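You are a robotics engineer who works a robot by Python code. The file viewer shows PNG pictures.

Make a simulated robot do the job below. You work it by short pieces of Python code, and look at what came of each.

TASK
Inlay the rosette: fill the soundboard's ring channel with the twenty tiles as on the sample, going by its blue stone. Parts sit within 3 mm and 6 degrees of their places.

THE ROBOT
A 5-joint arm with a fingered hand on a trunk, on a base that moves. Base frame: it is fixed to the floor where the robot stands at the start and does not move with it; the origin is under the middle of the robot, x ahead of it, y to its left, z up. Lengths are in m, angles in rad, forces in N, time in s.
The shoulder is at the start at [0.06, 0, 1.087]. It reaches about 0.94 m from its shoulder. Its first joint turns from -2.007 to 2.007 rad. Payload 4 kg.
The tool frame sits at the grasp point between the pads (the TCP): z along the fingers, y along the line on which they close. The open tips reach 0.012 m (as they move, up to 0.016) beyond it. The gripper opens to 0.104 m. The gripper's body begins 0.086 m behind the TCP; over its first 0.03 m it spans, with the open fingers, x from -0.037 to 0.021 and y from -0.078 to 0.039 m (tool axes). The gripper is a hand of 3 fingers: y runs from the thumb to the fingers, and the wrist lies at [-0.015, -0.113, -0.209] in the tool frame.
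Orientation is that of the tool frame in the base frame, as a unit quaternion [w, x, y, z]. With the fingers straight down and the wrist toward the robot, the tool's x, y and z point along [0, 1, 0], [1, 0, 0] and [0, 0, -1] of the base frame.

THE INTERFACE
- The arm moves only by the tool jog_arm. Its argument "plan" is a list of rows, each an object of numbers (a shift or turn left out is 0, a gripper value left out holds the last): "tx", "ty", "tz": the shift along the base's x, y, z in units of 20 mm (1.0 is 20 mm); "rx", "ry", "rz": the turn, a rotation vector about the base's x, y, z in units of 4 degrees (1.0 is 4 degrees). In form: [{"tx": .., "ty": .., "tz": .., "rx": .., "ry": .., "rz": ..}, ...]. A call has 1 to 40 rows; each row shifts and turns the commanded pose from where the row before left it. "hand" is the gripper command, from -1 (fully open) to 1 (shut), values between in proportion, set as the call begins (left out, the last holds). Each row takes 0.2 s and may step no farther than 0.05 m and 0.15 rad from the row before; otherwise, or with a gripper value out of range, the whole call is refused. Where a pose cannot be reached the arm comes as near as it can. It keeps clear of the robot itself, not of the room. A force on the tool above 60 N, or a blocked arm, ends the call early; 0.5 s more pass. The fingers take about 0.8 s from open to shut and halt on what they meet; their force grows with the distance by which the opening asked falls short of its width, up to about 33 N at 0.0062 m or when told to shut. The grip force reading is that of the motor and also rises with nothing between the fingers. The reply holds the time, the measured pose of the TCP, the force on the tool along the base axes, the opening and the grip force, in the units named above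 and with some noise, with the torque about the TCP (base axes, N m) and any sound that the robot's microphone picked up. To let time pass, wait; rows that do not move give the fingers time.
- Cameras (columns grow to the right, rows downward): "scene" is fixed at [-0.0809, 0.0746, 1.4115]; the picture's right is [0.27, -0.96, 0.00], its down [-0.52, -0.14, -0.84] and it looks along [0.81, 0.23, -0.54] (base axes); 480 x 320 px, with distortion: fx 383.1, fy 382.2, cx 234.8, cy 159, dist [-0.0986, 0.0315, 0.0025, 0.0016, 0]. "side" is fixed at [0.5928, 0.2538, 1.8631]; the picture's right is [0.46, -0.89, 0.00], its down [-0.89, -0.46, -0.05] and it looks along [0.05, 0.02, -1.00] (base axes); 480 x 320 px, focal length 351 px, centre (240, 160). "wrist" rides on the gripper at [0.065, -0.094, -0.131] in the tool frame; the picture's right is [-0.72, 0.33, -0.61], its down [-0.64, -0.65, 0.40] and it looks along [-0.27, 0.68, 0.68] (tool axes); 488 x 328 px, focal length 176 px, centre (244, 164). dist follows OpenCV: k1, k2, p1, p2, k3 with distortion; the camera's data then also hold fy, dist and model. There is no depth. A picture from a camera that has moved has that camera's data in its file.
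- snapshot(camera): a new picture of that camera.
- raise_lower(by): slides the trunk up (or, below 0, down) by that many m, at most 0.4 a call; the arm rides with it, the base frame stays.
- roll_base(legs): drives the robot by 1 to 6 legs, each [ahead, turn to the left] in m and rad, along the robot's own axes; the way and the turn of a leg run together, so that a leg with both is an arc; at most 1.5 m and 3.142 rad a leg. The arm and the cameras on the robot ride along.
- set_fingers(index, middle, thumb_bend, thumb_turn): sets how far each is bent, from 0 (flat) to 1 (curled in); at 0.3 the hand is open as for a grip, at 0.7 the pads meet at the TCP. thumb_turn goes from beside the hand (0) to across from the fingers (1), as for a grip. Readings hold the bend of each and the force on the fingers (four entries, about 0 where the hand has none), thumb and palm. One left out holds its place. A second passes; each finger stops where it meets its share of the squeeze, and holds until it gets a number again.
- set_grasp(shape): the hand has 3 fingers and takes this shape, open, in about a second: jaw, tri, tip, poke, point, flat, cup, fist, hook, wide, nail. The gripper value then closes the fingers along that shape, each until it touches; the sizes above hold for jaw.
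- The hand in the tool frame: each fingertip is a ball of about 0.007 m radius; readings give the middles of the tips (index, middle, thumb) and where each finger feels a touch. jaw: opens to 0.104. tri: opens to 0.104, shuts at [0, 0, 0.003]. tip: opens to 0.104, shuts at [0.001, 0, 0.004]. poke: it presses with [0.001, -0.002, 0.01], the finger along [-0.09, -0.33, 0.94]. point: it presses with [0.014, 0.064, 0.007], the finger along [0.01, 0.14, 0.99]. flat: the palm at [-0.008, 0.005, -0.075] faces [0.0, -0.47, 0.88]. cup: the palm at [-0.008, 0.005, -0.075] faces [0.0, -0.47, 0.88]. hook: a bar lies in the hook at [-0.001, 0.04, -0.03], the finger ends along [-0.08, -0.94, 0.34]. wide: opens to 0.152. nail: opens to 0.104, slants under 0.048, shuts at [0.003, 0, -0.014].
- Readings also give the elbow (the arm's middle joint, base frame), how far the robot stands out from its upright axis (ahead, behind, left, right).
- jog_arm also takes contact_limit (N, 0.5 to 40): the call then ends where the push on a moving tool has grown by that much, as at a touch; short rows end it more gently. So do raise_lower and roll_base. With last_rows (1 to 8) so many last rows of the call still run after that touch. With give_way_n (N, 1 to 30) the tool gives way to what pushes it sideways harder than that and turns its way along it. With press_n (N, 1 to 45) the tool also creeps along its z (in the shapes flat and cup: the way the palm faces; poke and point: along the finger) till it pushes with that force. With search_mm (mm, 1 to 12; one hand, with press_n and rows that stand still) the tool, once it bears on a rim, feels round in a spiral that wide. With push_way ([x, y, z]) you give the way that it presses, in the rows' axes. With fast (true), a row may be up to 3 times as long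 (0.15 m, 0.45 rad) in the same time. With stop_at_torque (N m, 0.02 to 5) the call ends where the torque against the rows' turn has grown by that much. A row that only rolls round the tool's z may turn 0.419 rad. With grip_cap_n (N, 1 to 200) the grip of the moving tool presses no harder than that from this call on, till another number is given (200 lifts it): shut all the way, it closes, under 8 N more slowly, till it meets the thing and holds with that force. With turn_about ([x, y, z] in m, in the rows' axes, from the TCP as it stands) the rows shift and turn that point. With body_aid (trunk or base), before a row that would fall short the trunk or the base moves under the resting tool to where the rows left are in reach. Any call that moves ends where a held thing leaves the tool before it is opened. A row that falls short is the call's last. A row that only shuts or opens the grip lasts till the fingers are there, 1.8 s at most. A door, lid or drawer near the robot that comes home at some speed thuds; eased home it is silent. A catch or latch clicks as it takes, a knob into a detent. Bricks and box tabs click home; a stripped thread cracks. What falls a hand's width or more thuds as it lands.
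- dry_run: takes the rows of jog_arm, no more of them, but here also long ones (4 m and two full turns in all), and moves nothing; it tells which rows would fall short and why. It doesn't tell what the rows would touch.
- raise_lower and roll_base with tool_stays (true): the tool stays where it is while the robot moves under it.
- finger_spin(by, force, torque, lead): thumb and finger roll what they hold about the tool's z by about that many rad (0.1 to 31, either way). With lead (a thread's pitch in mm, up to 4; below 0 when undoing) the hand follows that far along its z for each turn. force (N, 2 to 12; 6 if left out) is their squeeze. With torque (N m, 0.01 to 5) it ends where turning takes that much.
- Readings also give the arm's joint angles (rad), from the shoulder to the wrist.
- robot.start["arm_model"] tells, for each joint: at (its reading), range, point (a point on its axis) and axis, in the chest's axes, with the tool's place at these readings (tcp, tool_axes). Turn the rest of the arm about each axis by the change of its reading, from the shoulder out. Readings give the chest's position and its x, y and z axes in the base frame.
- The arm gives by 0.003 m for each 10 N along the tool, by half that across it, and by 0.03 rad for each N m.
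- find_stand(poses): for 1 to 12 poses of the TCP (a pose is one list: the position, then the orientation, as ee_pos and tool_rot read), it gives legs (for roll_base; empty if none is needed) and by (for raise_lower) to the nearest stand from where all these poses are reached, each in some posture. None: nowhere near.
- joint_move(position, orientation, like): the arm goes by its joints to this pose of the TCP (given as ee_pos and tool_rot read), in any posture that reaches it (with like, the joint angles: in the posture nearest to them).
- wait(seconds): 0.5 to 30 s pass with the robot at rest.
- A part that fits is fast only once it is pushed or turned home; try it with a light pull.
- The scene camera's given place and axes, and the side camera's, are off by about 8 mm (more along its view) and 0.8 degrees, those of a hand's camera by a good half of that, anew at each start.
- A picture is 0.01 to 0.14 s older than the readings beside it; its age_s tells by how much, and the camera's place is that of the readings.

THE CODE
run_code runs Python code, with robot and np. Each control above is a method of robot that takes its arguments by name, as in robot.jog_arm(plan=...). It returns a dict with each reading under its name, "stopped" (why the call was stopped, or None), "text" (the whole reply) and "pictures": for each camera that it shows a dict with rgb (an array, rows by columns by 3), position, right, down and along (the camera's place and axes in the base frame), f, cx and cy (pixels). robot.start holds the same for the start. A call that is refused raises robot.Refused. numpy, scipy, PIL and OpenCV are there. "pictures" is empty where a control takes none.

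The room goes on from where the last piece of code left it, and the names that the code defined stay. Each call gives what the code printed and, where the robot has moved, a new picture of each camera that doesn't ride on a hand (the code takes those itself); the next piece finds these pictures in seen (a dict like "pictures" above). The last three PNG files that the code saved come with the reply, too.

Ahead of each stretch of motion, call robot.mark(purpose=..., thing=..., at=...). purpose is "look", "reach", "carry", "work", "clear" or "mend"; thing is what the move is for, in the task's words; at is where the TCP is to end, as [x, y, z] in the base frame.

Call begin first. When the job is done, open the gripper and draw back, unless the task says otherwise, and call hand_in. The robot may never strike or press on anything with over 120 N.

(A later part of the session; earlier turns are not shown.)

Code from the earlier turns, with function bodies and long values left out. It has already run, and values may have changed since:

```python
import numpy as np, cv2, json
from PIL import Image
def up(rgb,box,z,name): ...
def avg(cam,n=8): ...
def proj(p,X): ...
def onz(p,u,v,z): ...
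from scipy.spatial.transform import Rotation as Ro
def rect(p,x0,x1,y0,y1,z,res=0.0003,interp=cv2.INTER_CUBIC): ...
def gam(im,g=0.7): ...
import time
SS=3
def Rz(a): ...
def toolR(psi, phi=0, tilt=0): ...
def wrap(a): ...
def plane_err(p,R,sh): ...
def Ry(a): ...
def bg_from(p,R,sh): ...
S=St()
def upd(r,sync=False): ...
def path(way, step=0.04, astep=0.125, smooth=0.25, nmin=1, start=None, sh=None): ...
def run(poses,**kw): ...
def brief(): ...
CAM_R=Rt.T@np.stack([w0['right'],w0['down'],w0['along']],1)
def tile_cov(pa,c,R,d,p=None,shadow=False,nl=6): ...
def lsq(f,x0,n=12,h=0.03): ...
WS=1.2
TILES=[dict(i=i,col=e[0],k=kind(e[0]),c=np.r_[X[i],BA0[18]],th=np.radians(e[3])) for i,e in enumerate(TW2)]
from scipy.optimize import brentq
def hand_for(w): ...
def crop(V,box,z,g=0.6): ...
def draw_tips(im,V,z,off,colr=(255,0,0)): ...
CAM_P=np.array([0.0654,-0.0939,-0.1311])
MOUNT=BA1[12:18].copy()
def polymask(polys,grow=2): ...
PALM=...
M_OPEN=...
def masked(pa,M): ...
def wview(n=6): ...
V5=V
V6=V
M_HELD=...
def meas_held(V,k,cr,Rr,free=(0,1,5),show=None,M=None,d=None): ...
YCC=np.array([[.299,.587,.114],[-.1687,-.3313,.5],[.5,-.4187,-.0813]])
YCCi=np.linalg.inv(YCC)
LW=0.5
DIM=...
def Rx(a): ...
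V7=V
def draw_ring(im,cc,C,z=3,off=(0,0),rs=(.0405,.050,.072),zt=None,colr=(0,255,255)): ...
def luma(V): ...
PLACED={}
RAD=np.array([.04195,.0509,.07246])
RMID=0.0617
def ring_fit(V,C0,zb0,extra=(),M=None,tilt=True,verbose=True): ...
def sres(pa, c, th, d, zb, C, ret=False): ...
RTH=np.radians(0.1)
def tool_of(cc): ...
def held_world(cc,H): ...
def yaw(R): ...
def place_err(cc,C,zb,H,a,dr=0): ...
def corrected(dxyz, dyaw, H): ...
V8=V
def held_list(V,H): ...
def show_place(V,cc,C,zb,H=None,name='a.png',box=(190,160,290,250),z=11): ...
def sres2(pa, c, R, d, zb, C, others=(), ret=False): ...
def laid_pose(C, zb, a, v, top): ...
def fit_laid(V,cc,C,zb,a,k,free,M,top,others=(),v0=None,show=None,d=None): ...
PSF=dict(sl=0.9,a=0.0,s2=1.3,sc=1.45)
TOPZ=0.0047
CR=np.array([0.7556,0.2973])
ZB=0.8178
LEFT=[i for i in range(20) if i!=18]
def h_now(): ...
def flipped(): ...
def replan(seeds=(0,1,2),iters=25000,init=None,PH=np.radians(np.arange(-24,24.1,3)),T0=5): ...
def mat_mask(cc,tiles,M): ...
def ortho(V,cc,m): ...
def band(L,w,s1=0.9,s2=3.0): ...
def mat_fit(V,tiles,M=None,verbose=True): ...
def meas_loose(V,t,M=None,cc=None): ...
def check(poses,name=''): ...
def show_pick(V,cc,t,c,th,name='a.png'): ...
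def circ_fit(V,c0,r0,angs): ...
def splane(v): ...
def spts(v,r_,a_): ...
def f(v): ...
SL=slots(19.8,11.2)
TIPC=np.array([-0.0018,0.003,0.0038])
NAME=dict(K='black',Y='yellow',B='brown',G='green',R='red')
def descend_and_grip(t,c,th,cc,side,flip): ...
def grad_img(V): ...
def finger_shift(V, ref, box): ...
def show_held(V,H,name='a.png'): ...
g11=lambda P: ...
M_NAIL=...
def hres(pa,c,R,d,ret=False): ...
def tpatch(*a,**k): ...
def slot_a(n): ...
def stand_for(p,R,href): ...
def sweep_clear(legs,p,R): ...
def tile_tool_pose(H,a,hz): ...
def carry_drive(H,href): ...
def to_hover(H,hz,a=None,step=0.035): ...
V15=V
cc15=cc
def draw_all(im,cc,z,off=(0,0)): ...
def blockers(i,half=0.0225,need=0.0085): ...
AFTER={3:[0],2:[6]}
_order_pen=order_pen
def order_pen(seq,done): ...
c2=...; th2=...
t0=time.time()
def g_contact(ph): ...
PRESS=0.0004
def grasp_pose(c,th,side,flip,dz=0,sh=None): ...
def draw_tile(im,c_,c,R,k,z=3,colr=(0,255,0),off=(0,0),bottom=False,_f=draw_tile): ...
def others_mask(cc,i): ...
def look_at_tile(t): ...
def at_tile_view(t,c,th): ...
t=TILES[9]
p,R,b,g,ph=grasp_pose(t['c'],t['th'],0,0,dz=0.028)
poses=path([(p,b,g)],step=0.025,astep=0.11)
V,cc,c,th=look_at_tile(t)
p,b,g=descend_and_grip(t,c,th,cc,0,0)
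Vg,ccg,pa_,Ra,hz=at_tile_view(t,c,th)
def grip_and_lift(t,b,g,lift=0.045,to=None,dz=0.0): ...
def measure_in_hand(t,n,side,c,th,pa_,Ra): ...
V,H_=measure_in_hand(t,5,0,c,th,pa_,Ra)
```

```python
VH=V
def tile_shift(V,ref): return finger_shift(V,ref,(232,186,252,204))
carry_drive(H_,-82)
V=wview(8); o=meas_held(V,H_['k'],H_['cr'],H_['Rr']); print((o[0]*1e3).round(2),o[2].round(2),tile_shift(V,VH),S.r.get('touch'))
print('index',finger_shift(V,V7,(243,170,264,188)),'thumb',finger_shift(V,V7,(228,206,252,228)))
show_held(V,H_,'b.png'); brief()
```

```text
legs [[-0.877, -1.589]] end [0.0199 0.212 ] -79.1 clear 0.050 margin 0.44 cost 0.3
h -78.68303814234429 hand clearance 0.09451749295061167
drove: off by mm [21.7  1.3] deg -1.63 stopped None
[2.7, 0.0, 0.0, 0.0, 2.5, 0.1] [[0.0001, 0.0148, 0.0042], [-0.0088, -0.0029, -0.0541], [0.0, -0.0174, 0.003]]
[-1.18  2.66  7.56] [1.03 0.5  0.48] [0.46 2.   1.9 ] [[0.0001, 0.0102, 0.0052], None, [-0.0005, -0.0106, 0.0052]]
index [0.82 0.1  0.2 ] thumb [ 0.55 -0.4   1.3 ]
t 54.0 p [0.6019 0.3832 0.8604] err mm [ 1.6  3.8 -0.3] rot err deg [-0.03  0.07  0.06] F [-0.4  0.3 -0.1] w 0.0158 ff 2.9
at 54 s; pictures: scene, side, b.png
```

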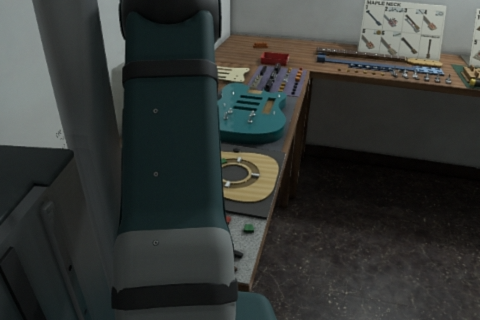

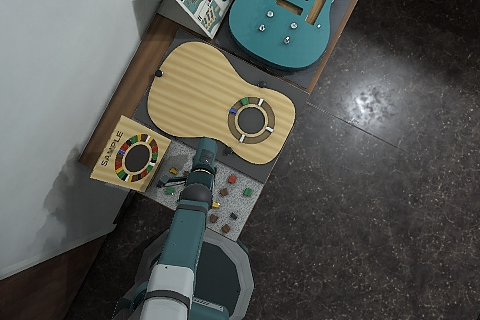

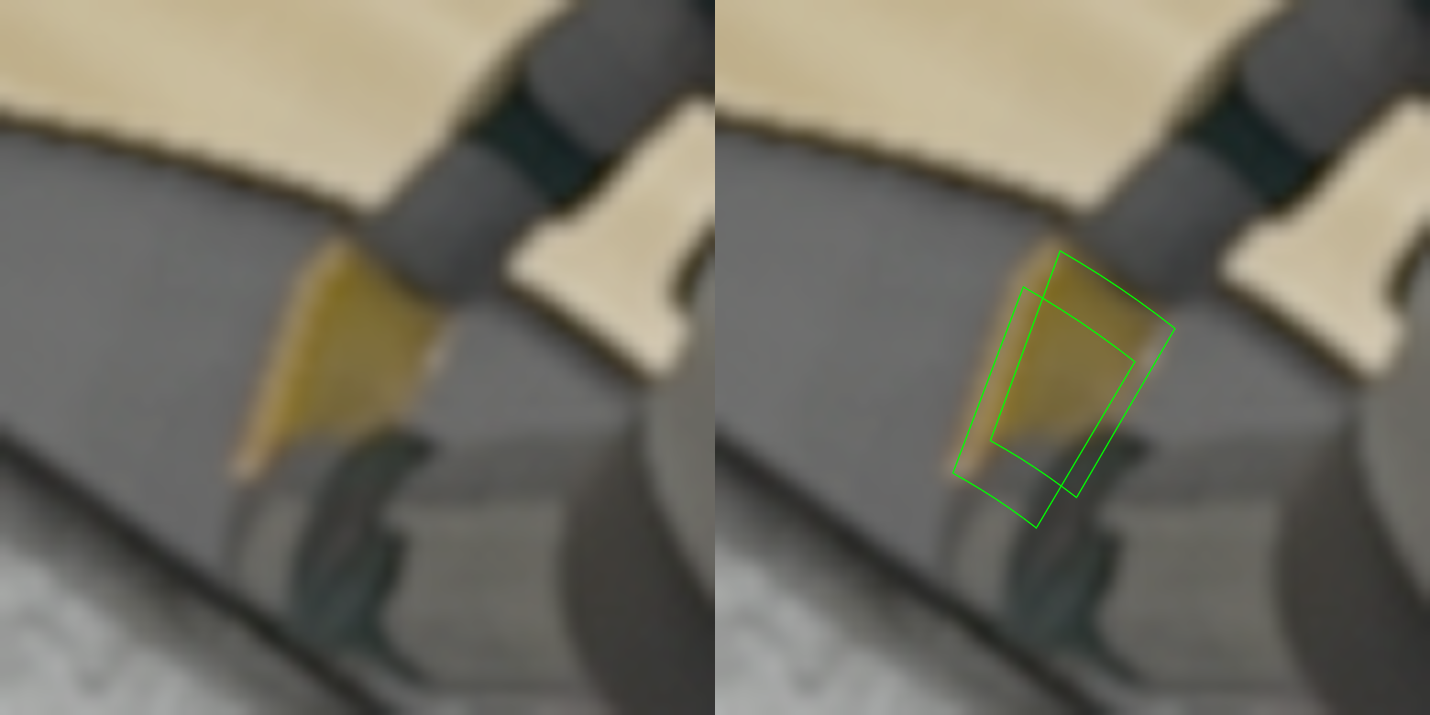

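```python
VH2=V
def lin_fit(pa,layers,ret=False,psf=None):
    psf=psf or PSF; gm=psf.get('gm',1.0); BL=[];BC=[]
    for cov,mults in layers:
        c=cov.astype(np.float32); g=cv2.GaussianBlur(c,(0,0),psf['sl']*SS,borderType=cv2.BORDER_REPLICATE)
        l=cv2.resize(g,(pa.w,pa.h),interpolation=cv2.INTER_AREA); l2=l+psf['a']*(l-cv2.GaussianBlur(l,(0,0),psf['s2'],borderType=cv2.BORDER_REPLICATE))
        ch=cv2.GaussianBlur(l,(0,0),np.sqrt(max(psf['sc']**2-psf['sl']**2,.04)),borderType=cv2.BORDER_REPLICATE)
        for m in mults: BL.append((l2*m).ravel());BC.append((ch*m).ravel())
    if getattr(pa,'gm',None)!=gm:
        pa.gm=gm; x=pa.im.reshape(-1,3)/128; pa.ycc=(x**gm*128/gm)@YCC.T; y=(x@YCC[0]).reshape(pa.h,pa.w)
        pa.gw=(np.maximum(cv2.GaussianBlur(y,(0,0),1.0),.45)**(1-gm)).ravel()
    w=(pa.wt*pa.gw)[:,None]; out=[];Cs=[]
    for B,Y in ((BL,pa.ycc[:,:1]),(BC,pa.ycc[:,1:])):
        B=np.stack(B,1).astype(np.float64); Bw=B*w
        C=np.linalg.solve(Bw.T@Bw+1e-2*np.eye(B.shape[1]),Bw.T@(Y*w)); out.append(B@C);Cs.append(C)
    m=np.hstack(out)
    if ret: return (np.clip((m@YCCi.T)*gm/128,0,9)**(1/gm)*128).reshape(pa.im.shape),None
    r=((m-pa.ycc)*[LW,1.5,1.5]*w).ravel()
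    return r/(1+(r/8)**2)**.25
HG=dict(cr=np.array([-.002,.0035,.008]),Rr=V5['tR'].T@Rz(np.radians(20.3)))
PSF0=dict(PSF)
for psf in (dict(PSF0,gm=1.0),dict(PSF0,gm=2.2),dict(sl=.7,a=.3,s2=1.3,sc=1.45,gm=2.2),dict(sl=.7,a=.3,s2=1.3,sc=1.45,gm=1.0),dict(sl=.9,a=.8,s2=1.3,sc=1.2,gm=2.2)):
    PSF=psf; print(psf)
    for V_,k,H in ((VH,'N',H_),(VH2,'N',H_),(V6,'W',HG),(V7,'W',HG),(V8,'W',HG)):
        o=meas_held(V_,k,H['cr'],H['Rr']); print('   ',(o[0]*1e3).round(2),round(np.degrees(o[2][2]/10),1),round(o[4]))
PSF=PSF0
```

```text
{'sl': 0.9, 'a': 0.0, 's2': 1.3, 'sc': 1.45, 'gm': 1.0}
    [-1.65  1.61  7.47] 0.1 3532
    [-1.18  2.66  7.56] 2.7 1638
    [-1.71  3.29  8.01] 1.3 3485
    [-1.98  3.59  8.  ] 2.2 5134
    [-1.7   3.22  8.02] 4.6 4099
{'sl': 0.9, 'a': 0.0, 's2': 1.3, 'sc': 1.45, 'gm': 2.2}
    [-1.71  2.26  7.45] 1.1 3858
    [-1.12  3.19  7.57] 3.1 1693
    [-1.3   3.21  8.03] 1.5 3692
    [-1.72  3.99  8.01] 2.2 8205
    [-1.99  3.75  8.  ] 4.7 5595
{'sl': 0.7, 'a': 0.3, 's2': 1.3, 'sc': 1.45, 'gm': 2.2}
    [-1.68  2.17  7.46] 1.6 3925
    [-1.1   3.17  7.57] 3.1 1758
    [-1.39  3.26  8.03] 1.5 3861
    [-1.73  3.94  8.01] 2.3 8339
    [-1.97  3.76  8.  ] 4.5 5753
{'sl': 0.7, 'a': 0.3, 's2': 1.3, 'sc': 1.45, 'gm': 1.0}
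    [-1.6   1.6   7.48] 0.2 3532
    [-1.2   2.35  7.56] 2.7 1755
    [-1.72  3.31  8.01] 1.3 3755
    [-1.96  3.54  8.  ] 2.3 5174
    [-1.68  3.28  8.02] 4.1 4212
{'sl': 0.9, 'a': 0.8, 's2': 1.3, 'sc': 1.2, 'gm': 2.2}
    [-1.7   2.11  7.46] 1.4 3793
    [-1.07  2.95  7.58] 3.0 1563
    [-1.37  3.26  8.03] 1.5 3904
    [-1.73  3.9   8.01] 2.4 7863
    [-1.93  3.73  8.  ] 4.1 5743
at 54 s; pictures: none, as the robot has not moved
```

```python
CAMT=CAM_P+CAM_R@MOUNT[:3]/1e3
def on_ray_y(cr,y): return CAMT+(cr-CAMT)*(y-CAMT[1])/(cr[1]-CAMT[1])
oa=meas_held(VH,'N',H_['cr'],H_['Rr']); ob=meas_held(VH2,'N',H_['cr'],H_['Rr'])
H_['cr']=on_ray_y((oa[0]+ob[0])/2,0.00285); H_['Rr']=Ro.from_matrix([oa[1],ob[1],H_['Rr0']]).mean().as_matrix(); print(H_['cr']*1e3)
S.cp=(VH2['tp']+VH2['ee'])/2
a=slot_a(5)
to_hover(H_,0.011,a-0.001/RMID)
def look_ring(H,a,C0=None,zb0=None,n=10,show=True):
    V=wview(n); C,zb,cc=ring_fit(V,CR if C0 is None else C0,ZB if zb0 is None else zb0,held_list(V,H),M=M_HELD); e=place_err(cc,C,zb,H,a)
    if show:
        im=crop(V,(195,160,285,245),8); im2=im.copy(); draw_ring(im2,cc,C,8,(195,160),RAD,zb); draw_tile(im2,cc,*held_world(cc,H),H['k'],8,off=(195,160),bottom=True); draw_laid(im2,cc,C,zb,8,(195,160))
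        Image.fromarray(np.hstack([im,im2])).save('a.png')
    return V,cc,C,zb,e
def draw_laid(im,cc,C,zb,z,off):
    for k in range(4):
        aa=RTH+k*np.pi/2; draw_tile(im,cc,np.r_[C+RMID*np.array([np.cos(aa),np.sin(aa)]),zb+.0056-.004],Rz(aa),'S',z,(255,0,255),off)
    for n,v in PLACED.items(): draw_tile(im,cc,np.r_[C+v['xy'],zb+TOPZ-.004],Rz(v['th']),SL[n]['k'],z,(255,0,255),off)
DIM['S']=np.array([.0107,np.radians(3.9),.0042,.008])
V,cc,C,zb,e=look_ring(H_,a)
im=crop(V,(0,0,488,328),3); draw_ring(im,cc,C,3,(0,0),RAD,zb); draw_laid(im,cc,C,zb,3,(0,0)); Image.fromarray(im).save('b.png')
```

```text
[-1.9165  2.85    8.5163]
tile roll 2.2 deg
carry rows 8 room 0.051 joint margin 0.22
[0.0, 0.0, 0.0, 0.0, 0.1, 0.0] [[0.0012, 0.0093, 0.0035], [-0.0074, -0.0021, -0.0551], [0.0016, -0.0113, 0.0025]] [ 0.   0.4 -0.5]
ring [752.64 296.34 817.28  -0.11   0.17] n 287 mad 0.079 sd [0.12 0.09 0.18 0.14 0.18]
tile off: radial 1.78 tang 2.77 mm, yaw -0.8 deg, bottom over board 11.52 mm, tilt [-0.5  2.1]
at 57 s; pictures: scene, side, a.png, b.png
```

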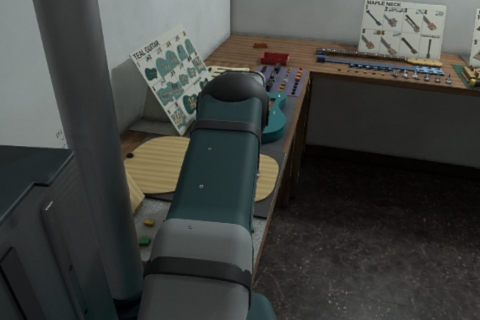

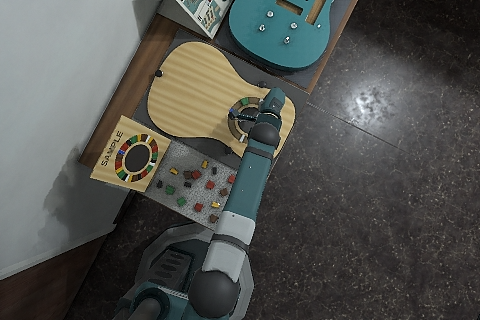

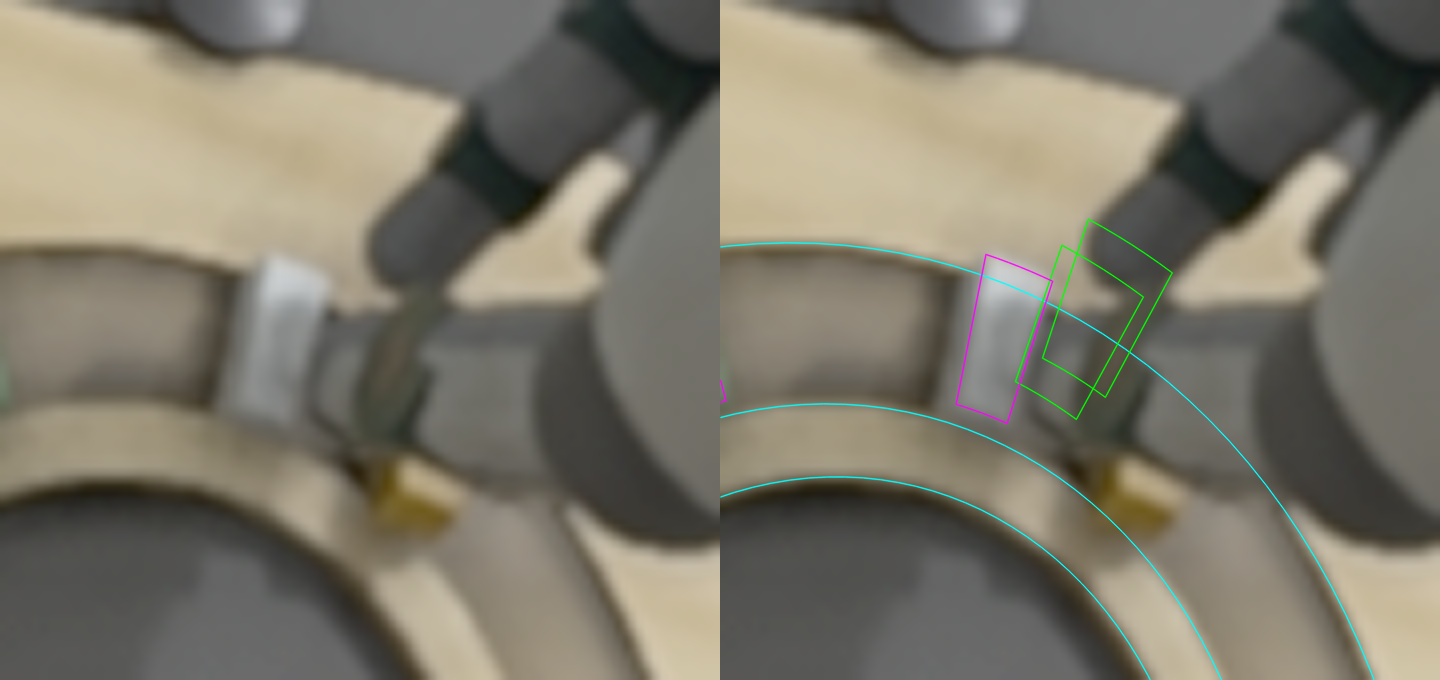

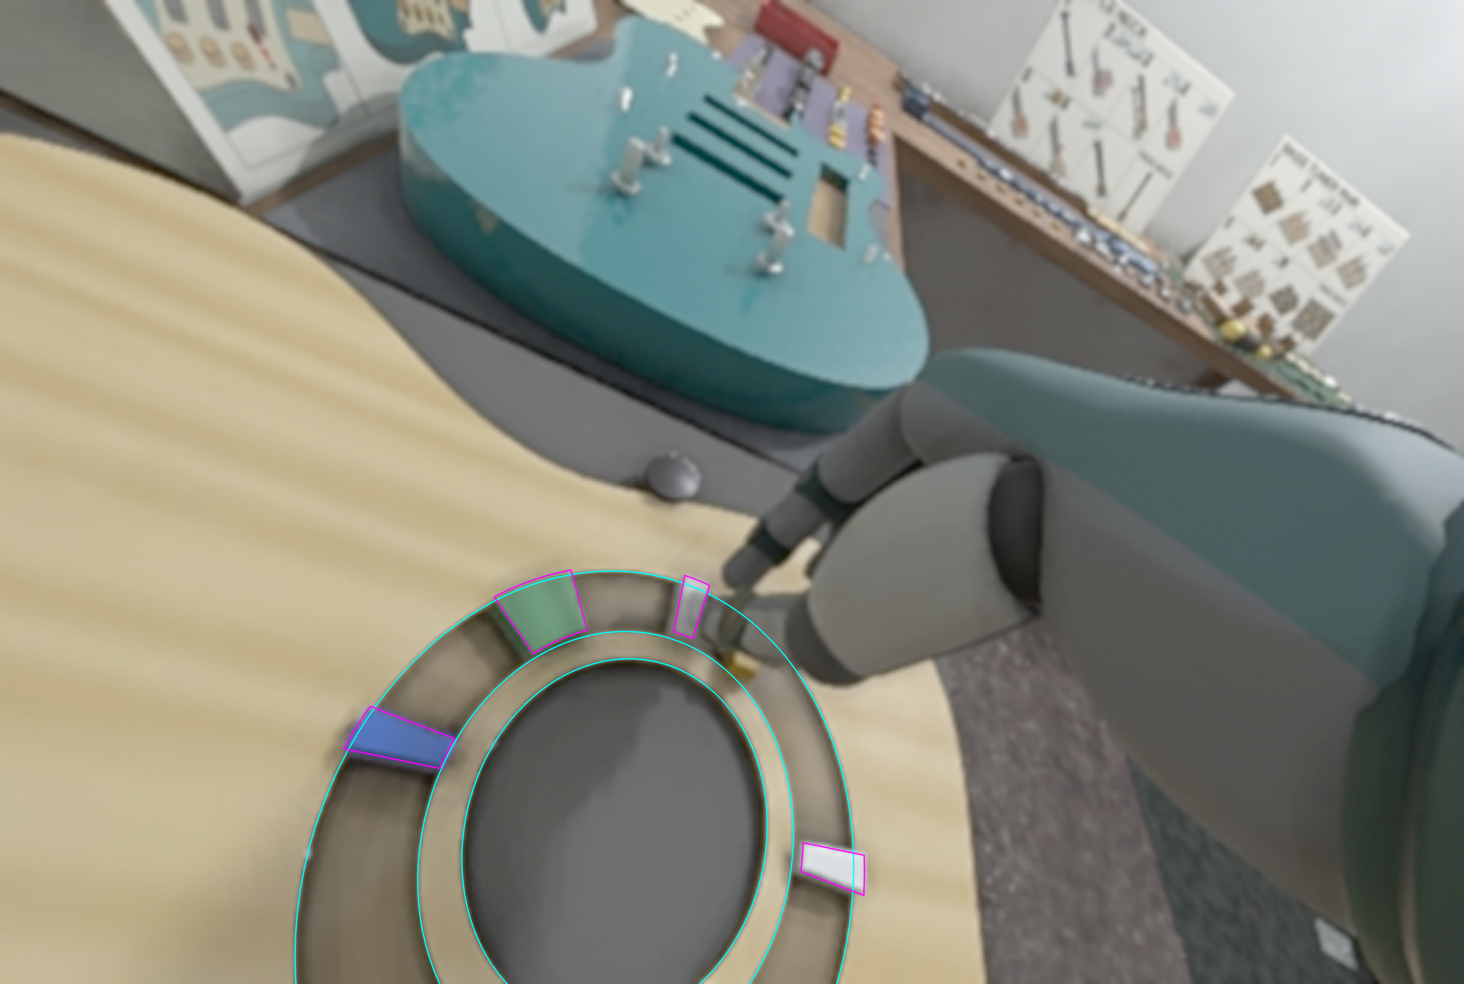

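```python
print(S.r['text'])
V16=V; S.cp=tool_of(cc)[0]+np.r_[CR-C,ZB-zb]
b,g,az=bg_from(S.cp,S.cR,S.sh); p=S.cp+[-0.004,-0.012,0.03]
robot.mark(purpose='mend',thing='yellow tile',at=p.tolist())
r=run(path([(p,b,g)],step=0.02))
r=upd(robot.set_grasp(shape='nail')); print(r['fingertips'],r['bend'],r['grip_width'])
V=wview(10); V17=V; C,zb,cc=ring_fit(V,C,zb,M=M_OPEN)
im=crop(V,(190,160,290,260),11); draw_ring(im,cc,C,11,(190,160),RAD,zb); Image.fromarray(im).save('a.png')
Image.fromarray(crop(V,(0,0,488,328),2)).save('b.png')
```

```text
clock: 56.0
ee_pos: [0.8147, 0.2862, 0.8412]
tool_rot: [-0.083, 0.762, 0.636, 0.09]
wrist_force: [0.0, 0.4, -0.5]
wrist_torque: [-0.01, 0.0, 0.03]
grip_width: 0.0152
finger_force: 4.4
shape: tip
bend: [0.69, 0.98, 0.64, 1.0]
finger forces: [0.0, 0.0, 0.0, 0.0, 0.1, 0.0]
fingertips: [[0.0012, 0.0093, 0.0035], [-0.0074, -0.0021, -0.0551], [0.0016, -0.0113, 0.0025]]
joint angles: [-1.546, 1.145, 0.0, 0.969, 0.0, 0.356, 0.398]
elbow: [0.3713, 0.1992, 1.194]
joints allow a turn about the tool's z of: [0.0, 0.0]
trunk travel left (down, up): [-0.6, 0.39]
robot x, y, heading: [0.0415, 0.2105, -1.408]
stands out: [0.286, 0.286, 0.813, 0.326]
chest position: [0.0415, 0.2132, 1.0866]
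chest axes: [[0.1608, -0.987, 0.0], [0.987, 0.1608, -0.0002], [0.0002, 0.0001, 1.0]]
STOPPED stopped in row 1: the held thing left the tool; the commanded pose is now the measured one
[[0.0, 0.0517, 0.0043], [-0.0089, -0.0038, -0.0479], [0.0013, -0.0532, 0.0038]] [0.34, 0.93, 0.32, 0.97] 0.096
ring [752.82 296.35 817.22  -0.09   0.06] n 250 mad 0.087 sd [0.11 0.09 0.16 0.14 0.16]
at 58 s; pictures: scene, side, a.png, b.png
```

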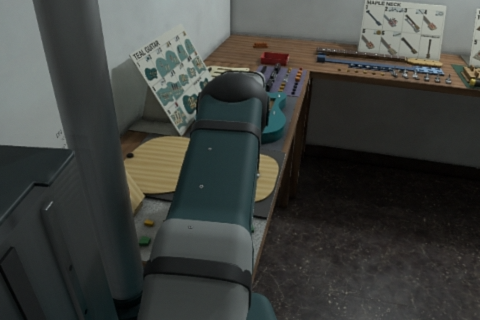

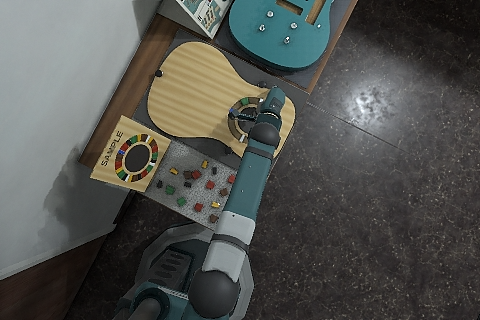

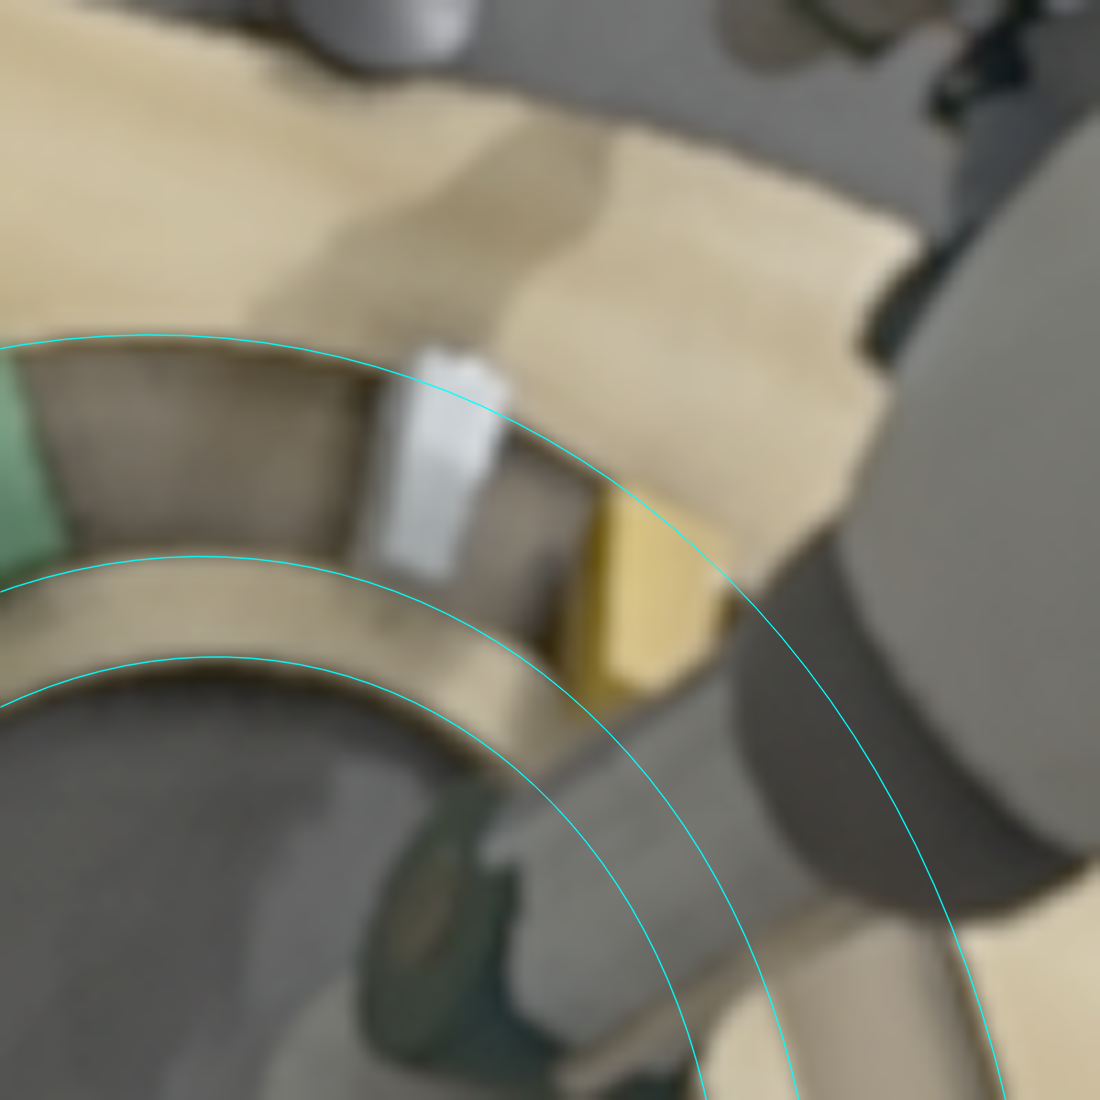

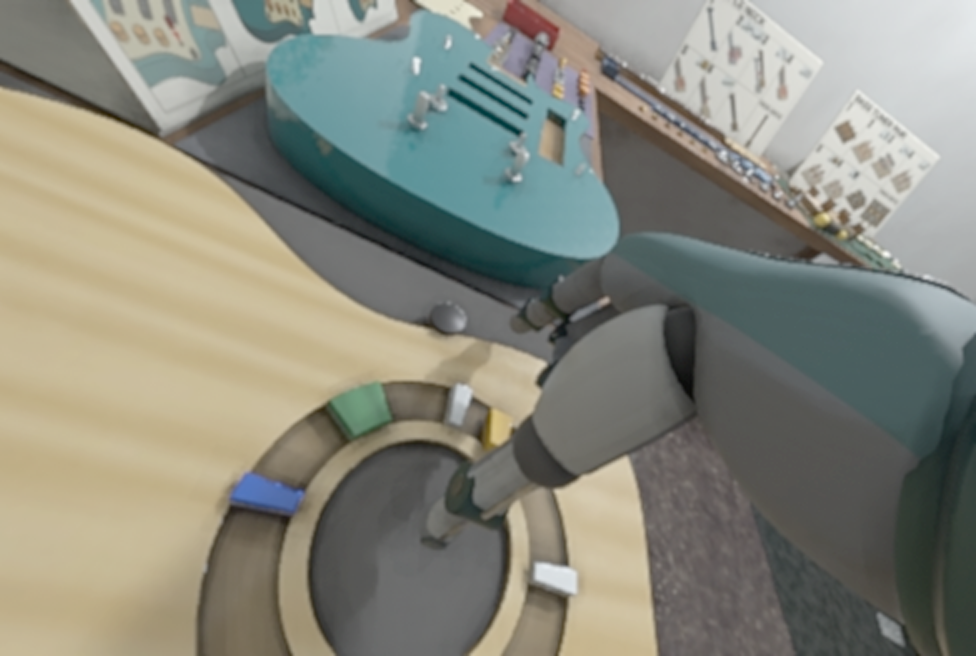

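```python
_run=run
def run(poses,allow=False,**kw):
    r=_run(poses,**kw)
    if r['stopped'] and not allow: raise RuntimeError('stopped: '+r['stopped'])
    return r
print(S.r['wrist_force'],S.r['finger forces'],S.p)
C17,zb17,cc17=C,zb,cc
Image.fromarray(gam(rect(cc,C[0]+0.03,C[0]+0.09,C[1]-0.05,C[1]+0.012,zb+0.006,0.00007))).save('a.png')
h11=lambda P:[(190+x/11,160+y/11) for x,y in P]
M17=polymask([h11([(480,800),(730,650),(760,590),(840,520),(1100,500),(1100,1100),(360,1100),(365,950)])],1.2)
pts_=[onz(cc,*h11([q])[0],zb+z) for q,z in (((610,487),.005),((735,545),.005),((607,680),.008),((680,700),.008))]
for q in pts_: d=q[:2]-C; print(d*1e3,np.hypot(*d)*1e3,np.degrees(np.arctan2(d[1],d[0])))
c=np.mean(pts_,0)-[0,0,.004]; d=(pts_[0]+pts_[1]-pts_[2]-pts_[3]); th=np.arctan2(d[1],d[0]); print(c[:2]-C,np.degrees(th))
pa=masked(tpatch(cc,c,WS,rad=.017),M17); pa.wt*=pa.down(tile_cov(pa,c,Rz(th),DIM['N']+[.004,0,.004,.003])[0],.5).ravel()
un=lambda v:(c+[v[0]/1e3,v[1]/1e3,0],Rz(th+v[2]/10)@Ry(0.15+v[3]/10)@Rx(v[4]/10))
x,cst,H,r=lsq(lambda v:np.r_[sres2(pa,*un(v),DIM['N'],zb,C),v[3:]*12],np.zeros(5),n=25); cY,RY=un(x); print(x,cY[:2]-C,cY[2]-zb,np.degrees(yaw(RY)))
im=crop(V17,(225,190,275,240),18); draw_ring(im,cc,C,18,(225,190),RAD,zb); draw_tile(im,cc,cY,RY,'N',18,off=(225,190),bottom=True); Image.fromarray(im).save('b.png')
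```

```text
[0.4, 0.0, 0.2] [0.0, 0.1, 0.0, 0.0, 0.0, 0.1] [0.8142 0.2881 0.8406]
[ 66.3502 -16.9723] 68.48652863469921 -14.348549704665583
[ 65.4706 -31.0104] 72.4433431075108 -25.344759008121862
[ 46.386 -19.099] 50.16404775153175 -22.378990584024972
[ 47.0253 -26.4268] 53.94214714031792 -29.334723496405136
[ 0.0563 -0.0234] -3.6599226918789425
[-0.3018 -0.744   0.0326  0.6065 -0.669 ] [ 0.056  -0.0241] 0.0024999999999999467 -3.47306520082802
at 58 s; pictures: a.png, b.png
```

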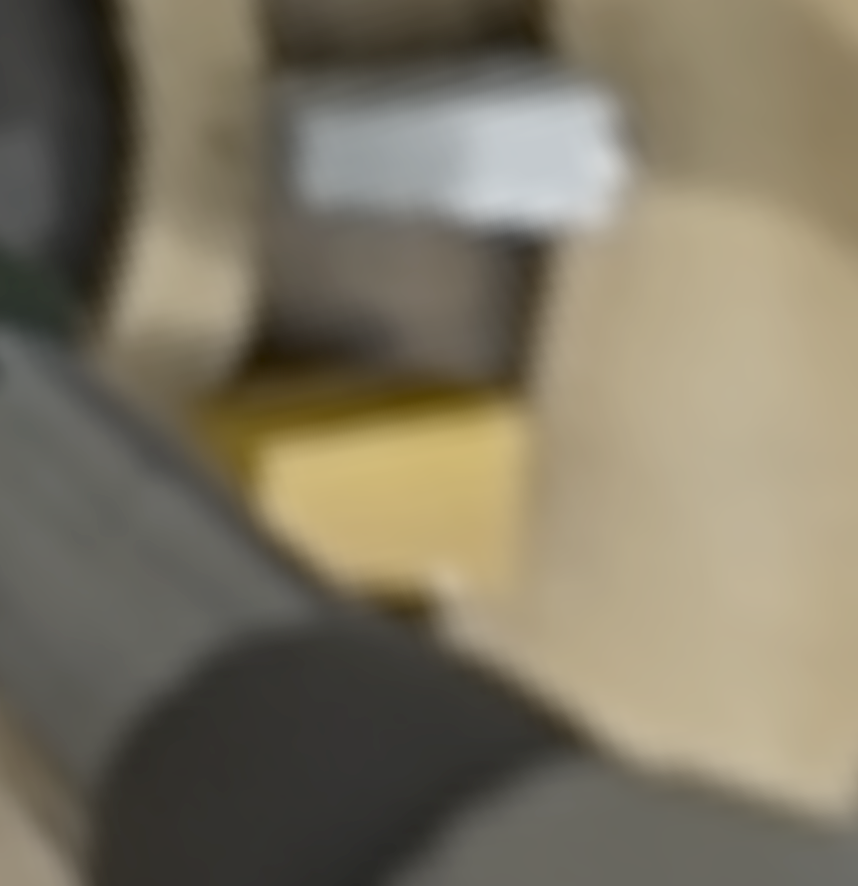

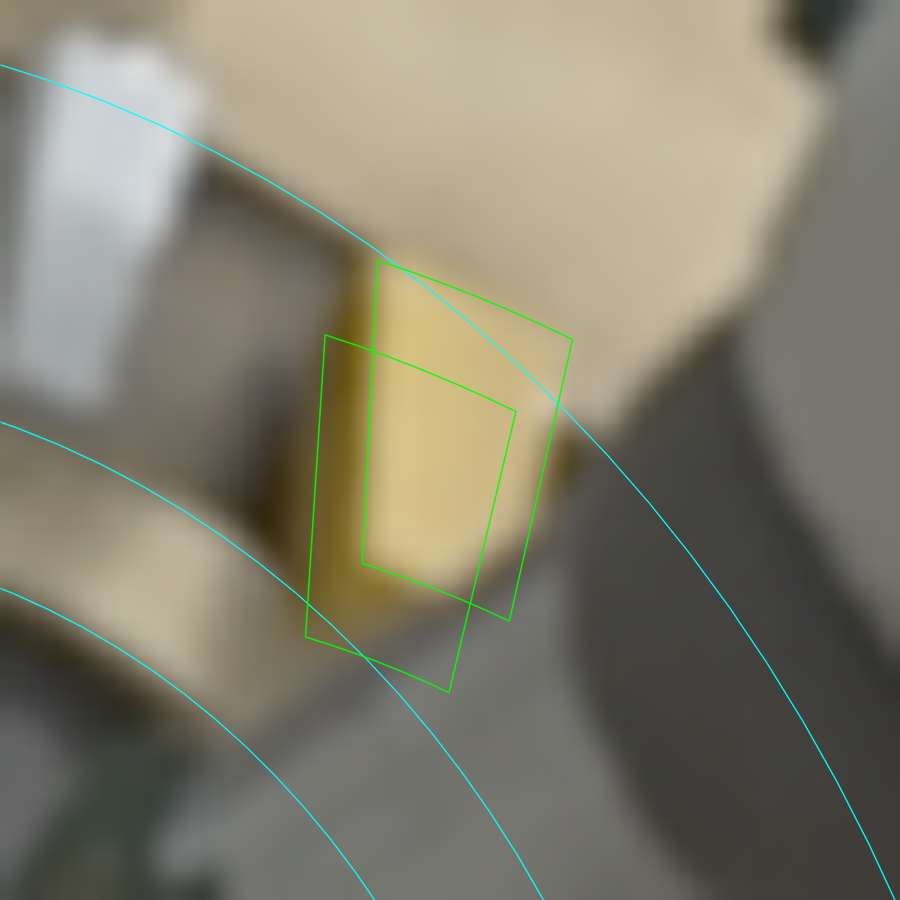

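```python
S.cp=tool_of(cc17)[0]+np.r_[CR-C17,ZB-zb17]
cY=cY+np.r_[CR-C17,ZB-zb17]
def solve_pose(pt,psi,off,flip=0):
    def P(ph): R=toolR(psi,ph); return pt-R@off,R
    ph=brentq(lambda ph:plane_err(*P(ph),S.sh),-.9,.9); p,R=P(ph); b,g,_=bg_from(p,R,S.sh); return p,R,b,g,ph
p,R,b,g,ph=solve_pose(np.r_[cY[:2],ZB+0.024],yaw(RY),TIPC); print(np.degrees(ph),p-S.cp)
robot.mark(purpose='mend',thing='yellow tile',at=p.tolist())
poses=path([(p,b,g)],step=0.01); r=run(poses+[poses[-1]]*2,hand=hand_for(0.031)); print(r['fingertips'],r['bend'],r['grip_width'])
V=wview(10); V18=V; C,zb,cc=ring_fit(V,C17,zb17,M=M_OPEN*M_HELD)
im=crop(V,(200,150,300,250),11); draw_tips(im,V,11,(200,150)); Image.fromarray(im).save('a.png')
up(gam(avg('side',4)['rgb']),(225,75,305,150),12,'b.png')
```

```text
8.267482201329214 [-0.0074 -0.0151  0.0039]
[[0.0024, 0.0236, -0.0142], [-0.0089, -0.0038, -0.0479], [0.0009, -0.0293, -0.013]] [0.7, 0.93, 0.4, 1.0] 0.0363
ring [754.44 295.33 816.97  -0.14   0.06] n 333 mad 0.125 sd [0.09 0.1  0.13 0.14 0.14]
at 60 s; pictures: scene, side, a.png, b.png
```

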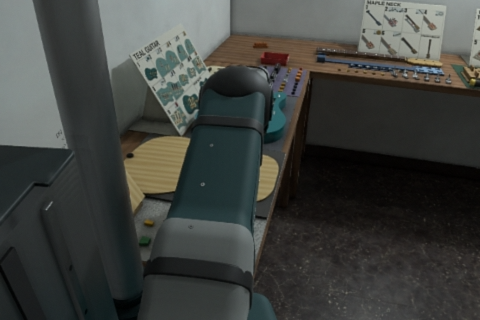

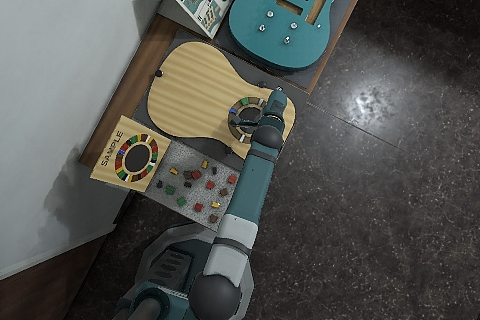

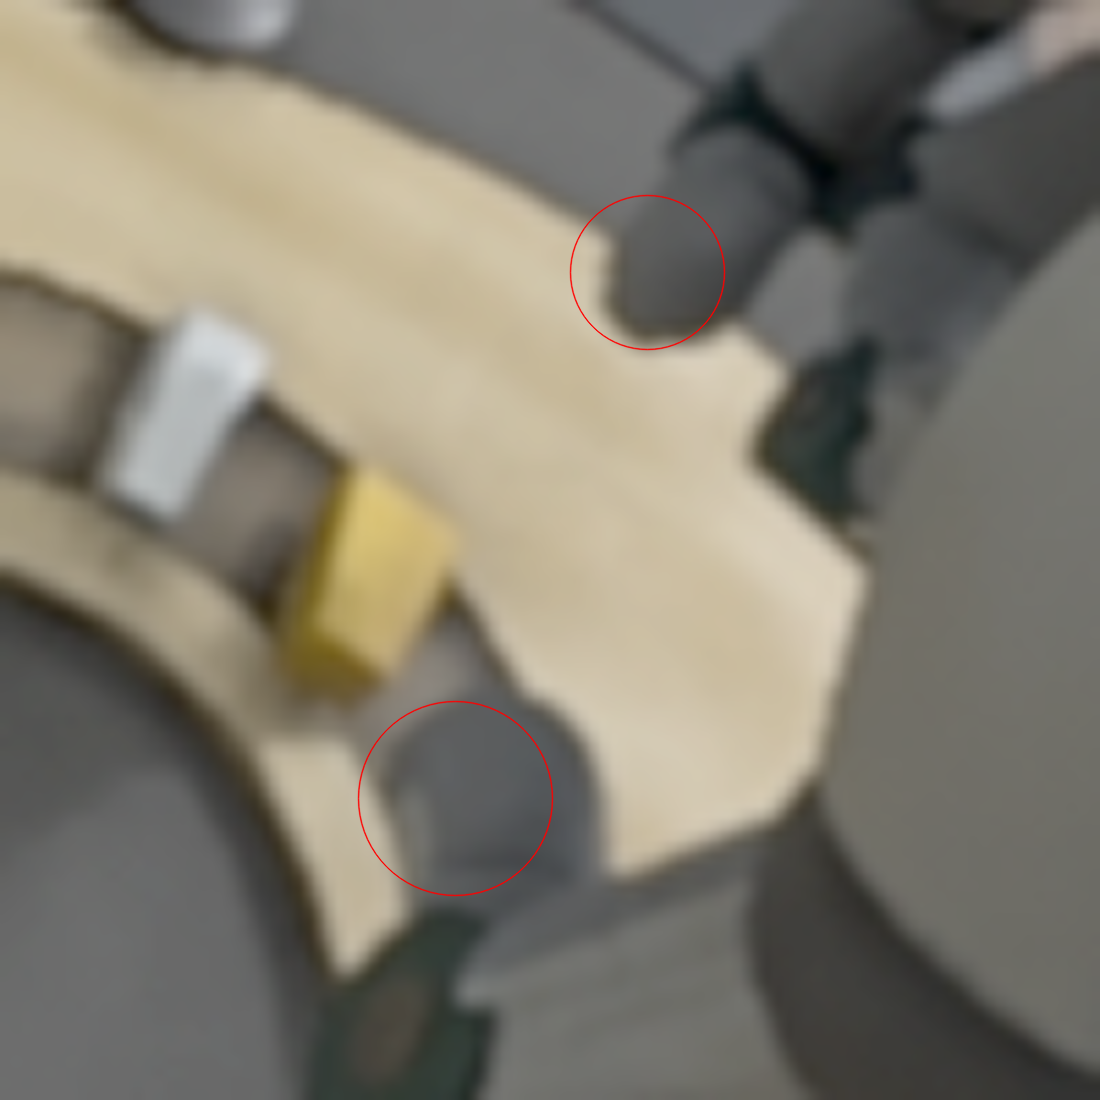

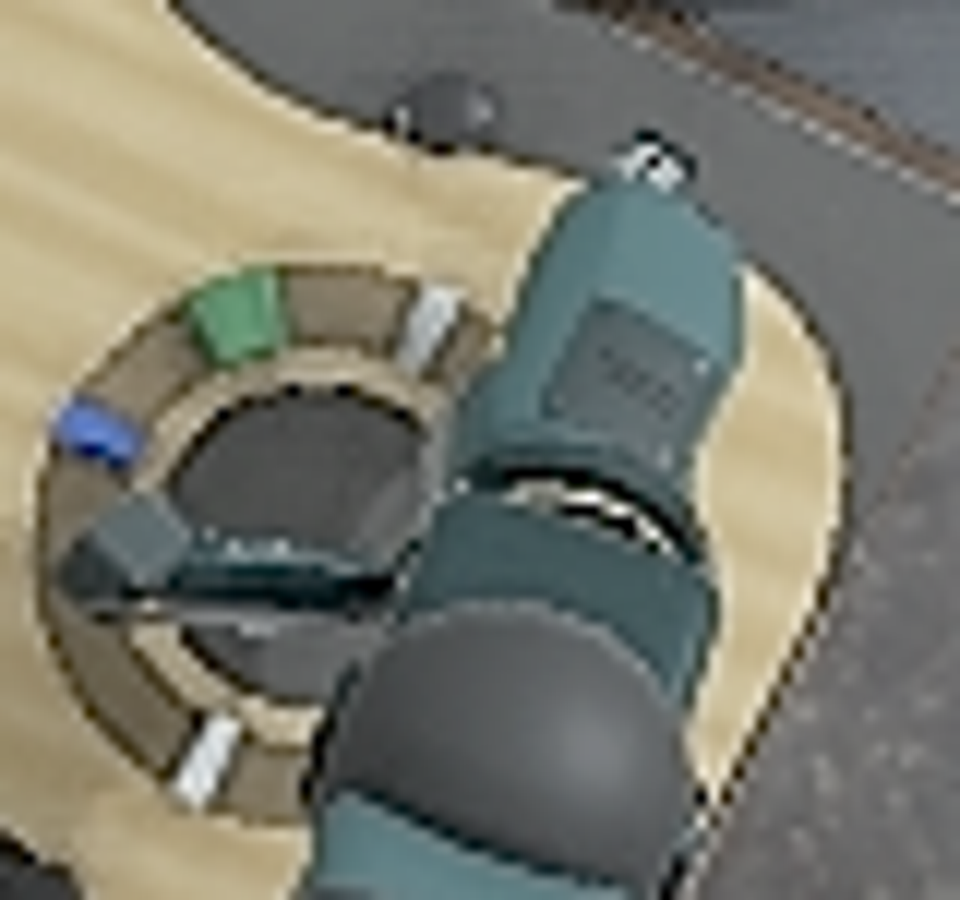

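```python
n11=lambda P:[(200+x/11,150+y/11) for x,y in P]
MN_OPEN=polymask([n11([(388,775),(420,725),(470,703),(540,700),(595,760),(605,880),(760,820),(820,770),(865,580),(755,450),(790,370),(735,322),(690,345),(635,335),(608,290),(612,240),(680,140),(760,30),(900,-200),(1300,-300),(1300,1400),(330,1400),(305,1080),(335,980),(410,915)]),PALM],1.5)
C18,zb18,cc18=ring_fit(V18,C,zb,M=MN_OPEN)
c=cY+np.r_[C18-CR,zb18-ZB]; th=yaw(RY)
pa=masked(tpatch(cc18,c,WS,rad=.018),MN_OPEN); pa.wt*=pa.down(tile_cov(pa,c,RY,DIM['N']+[.004,0,.004,.003])[0],.5).ravel()
un=lambda v:(c+[v[0]/1e3,v[1]/1e3,0],Rz(th+v[2]/10)@Ry(0.16+v[3]/10)@Rx(v[4]/10))
x,cst,H,r=lsq(lambda v:np.r_[sres2(pa,*un(v),DIM['N'],zb18,C18),v[3:]*12],np.zeros(5),n=25); c2,R2=un(x); print(x,c2[:2]-C18,np.degrees(yaw(R2)))
NAILC=np.array([-0.0002,0.0015,-0.0134])
def nail_depth(ph): return 0.0068*np.cos(ph)+0.005*abs(np.sin(ph))
pa_,Ra=tool_of(cc18); off=S.cp-pa_
p,R,b,g,ph=solve_pose(np.r_[c2[:2],zb18+nail_depth(0.14)+0.0010]+off,yaw(R2),NAILC); print(np.degrees(ph),p-S.cp)
robot.mark(purpose='mend',thing='yellow tile',at=p.tolist())
poses=path([(p+[0,0,.014],b,g),(p,b,g)],step=0.009); r=run(poses); print(r['fingertips'],r['grip_width'],r['finger forces'],r.get('touch'),S.F)
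V=wview(10); V19=V; C,zb,cc=ring_fit(V,C18,zb18,M=MN_OPEN); pa_,Ra=tool_of(cc); print((pa_+Ra@NAILC)-np.r_[C,zb])
im=crop(V,(215,160,290,240),13); draw_tile(im,cc,c2+np.r_[C-C18,zb-zb18],R2,'N',13,off=(215,160),bottom=True); Image.fromarray(im).save('a.png')
```

```text
ring [754.45 295.31 816.96  -0.16   0.05] n 330 mad 0.12 sd [0.09 0.1  0.12 0.14 0.13]
[-0.144   0.3556  0.1306  0.2996  0.0489] [ 0.0559 -0.0238] -2.724757338972543
7.8217465629771015 [ 0.0025  0.0024 -0.0326]
[[0.0024, 0.0236, -0.0142], [-0.009, -0.0036, -0.0469], [0.0019, -0.0239, -0.0133]] 0.0306 [0.0, 0.0, 0.1, 0.0, 0.0, 0.0] None [ 0.5  0.8 -0.1]
ring [753.6  296.79 817.93  -0.21  -0.05] n 272 mad 0.129 sd [0.03 0.03 0.1  0.11 0.1 ]
[ 0.0574 -0.024   0.0072]
at 61 s; pictures: scene, side, a.png
```

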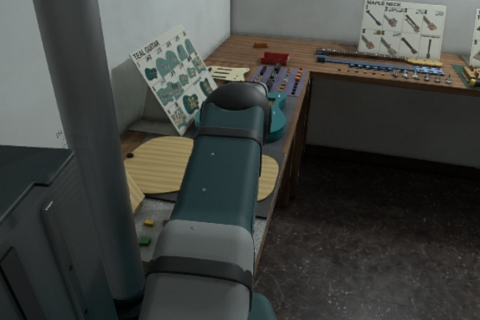

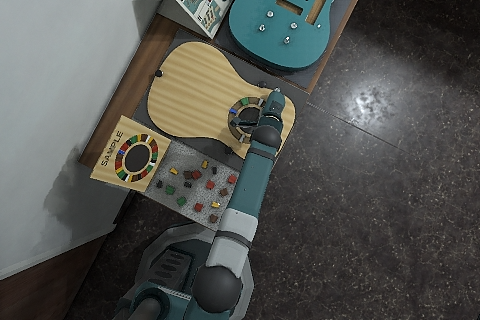

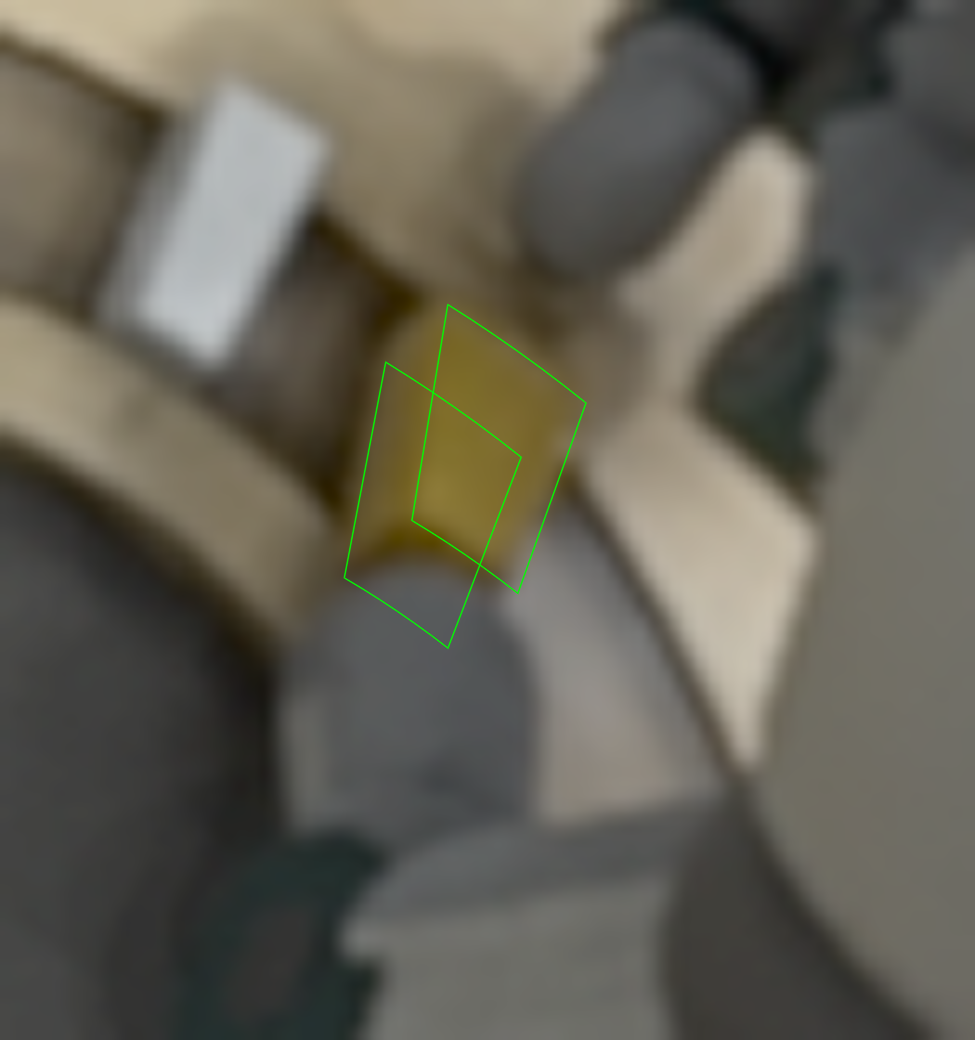

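```python
p=S.cp-0.002*S.cR[:,1]-[0,0,0.001]
r=run([(p,S.cR)]*3,hand=1,grip_cap_n=5); print(r['fingertips'],r['grip_width'],r['finger_force'],r['finger forces'],r.get('touch'),S.F)
V=wview(10); V20=V; C,zb,cc=ring_fit(V,C,zb,M=MN_OPEN*M_HELD); pa_,Ra=tool_of(cc); print((pa_+Ra@NAILC)-np.r_[C,zb])
im=crop(V,(215,160,290,240),13); draw_tile(im,cc,c2+np.r_[C-C18,zb-zb18],R2,'N',13,off=(215,160),bottom=True); Image.fromarray(np.hstack([crop(V,(215,160,290,240),13)[:,200:800],im[:,200:800]])).save('a.png')
```

```text
[[0.0026, 0.0138, -0.0132], [-0.009, -0.0027, -0.0479], [0.0018, -0.0196, -0.015]] 0.0174 4.9 [1.8, 0.0, 0.0, 0.1, 1.7, 0.0] [[0.0013, 0.0091, -0.0089], None, [-0.0002, -0.0116, -0.009]] [ 0.  -0.6  0.4]
ring [754.33 295.31 817.77  -0.13  -0.03] n 279 mad 0.132 sd [0.02 0.03 0.11 0.1  0.1 ]
[ 0.0555 -0.0236  0.0074]
at 62 s; pictures: scene, side, a.png
```

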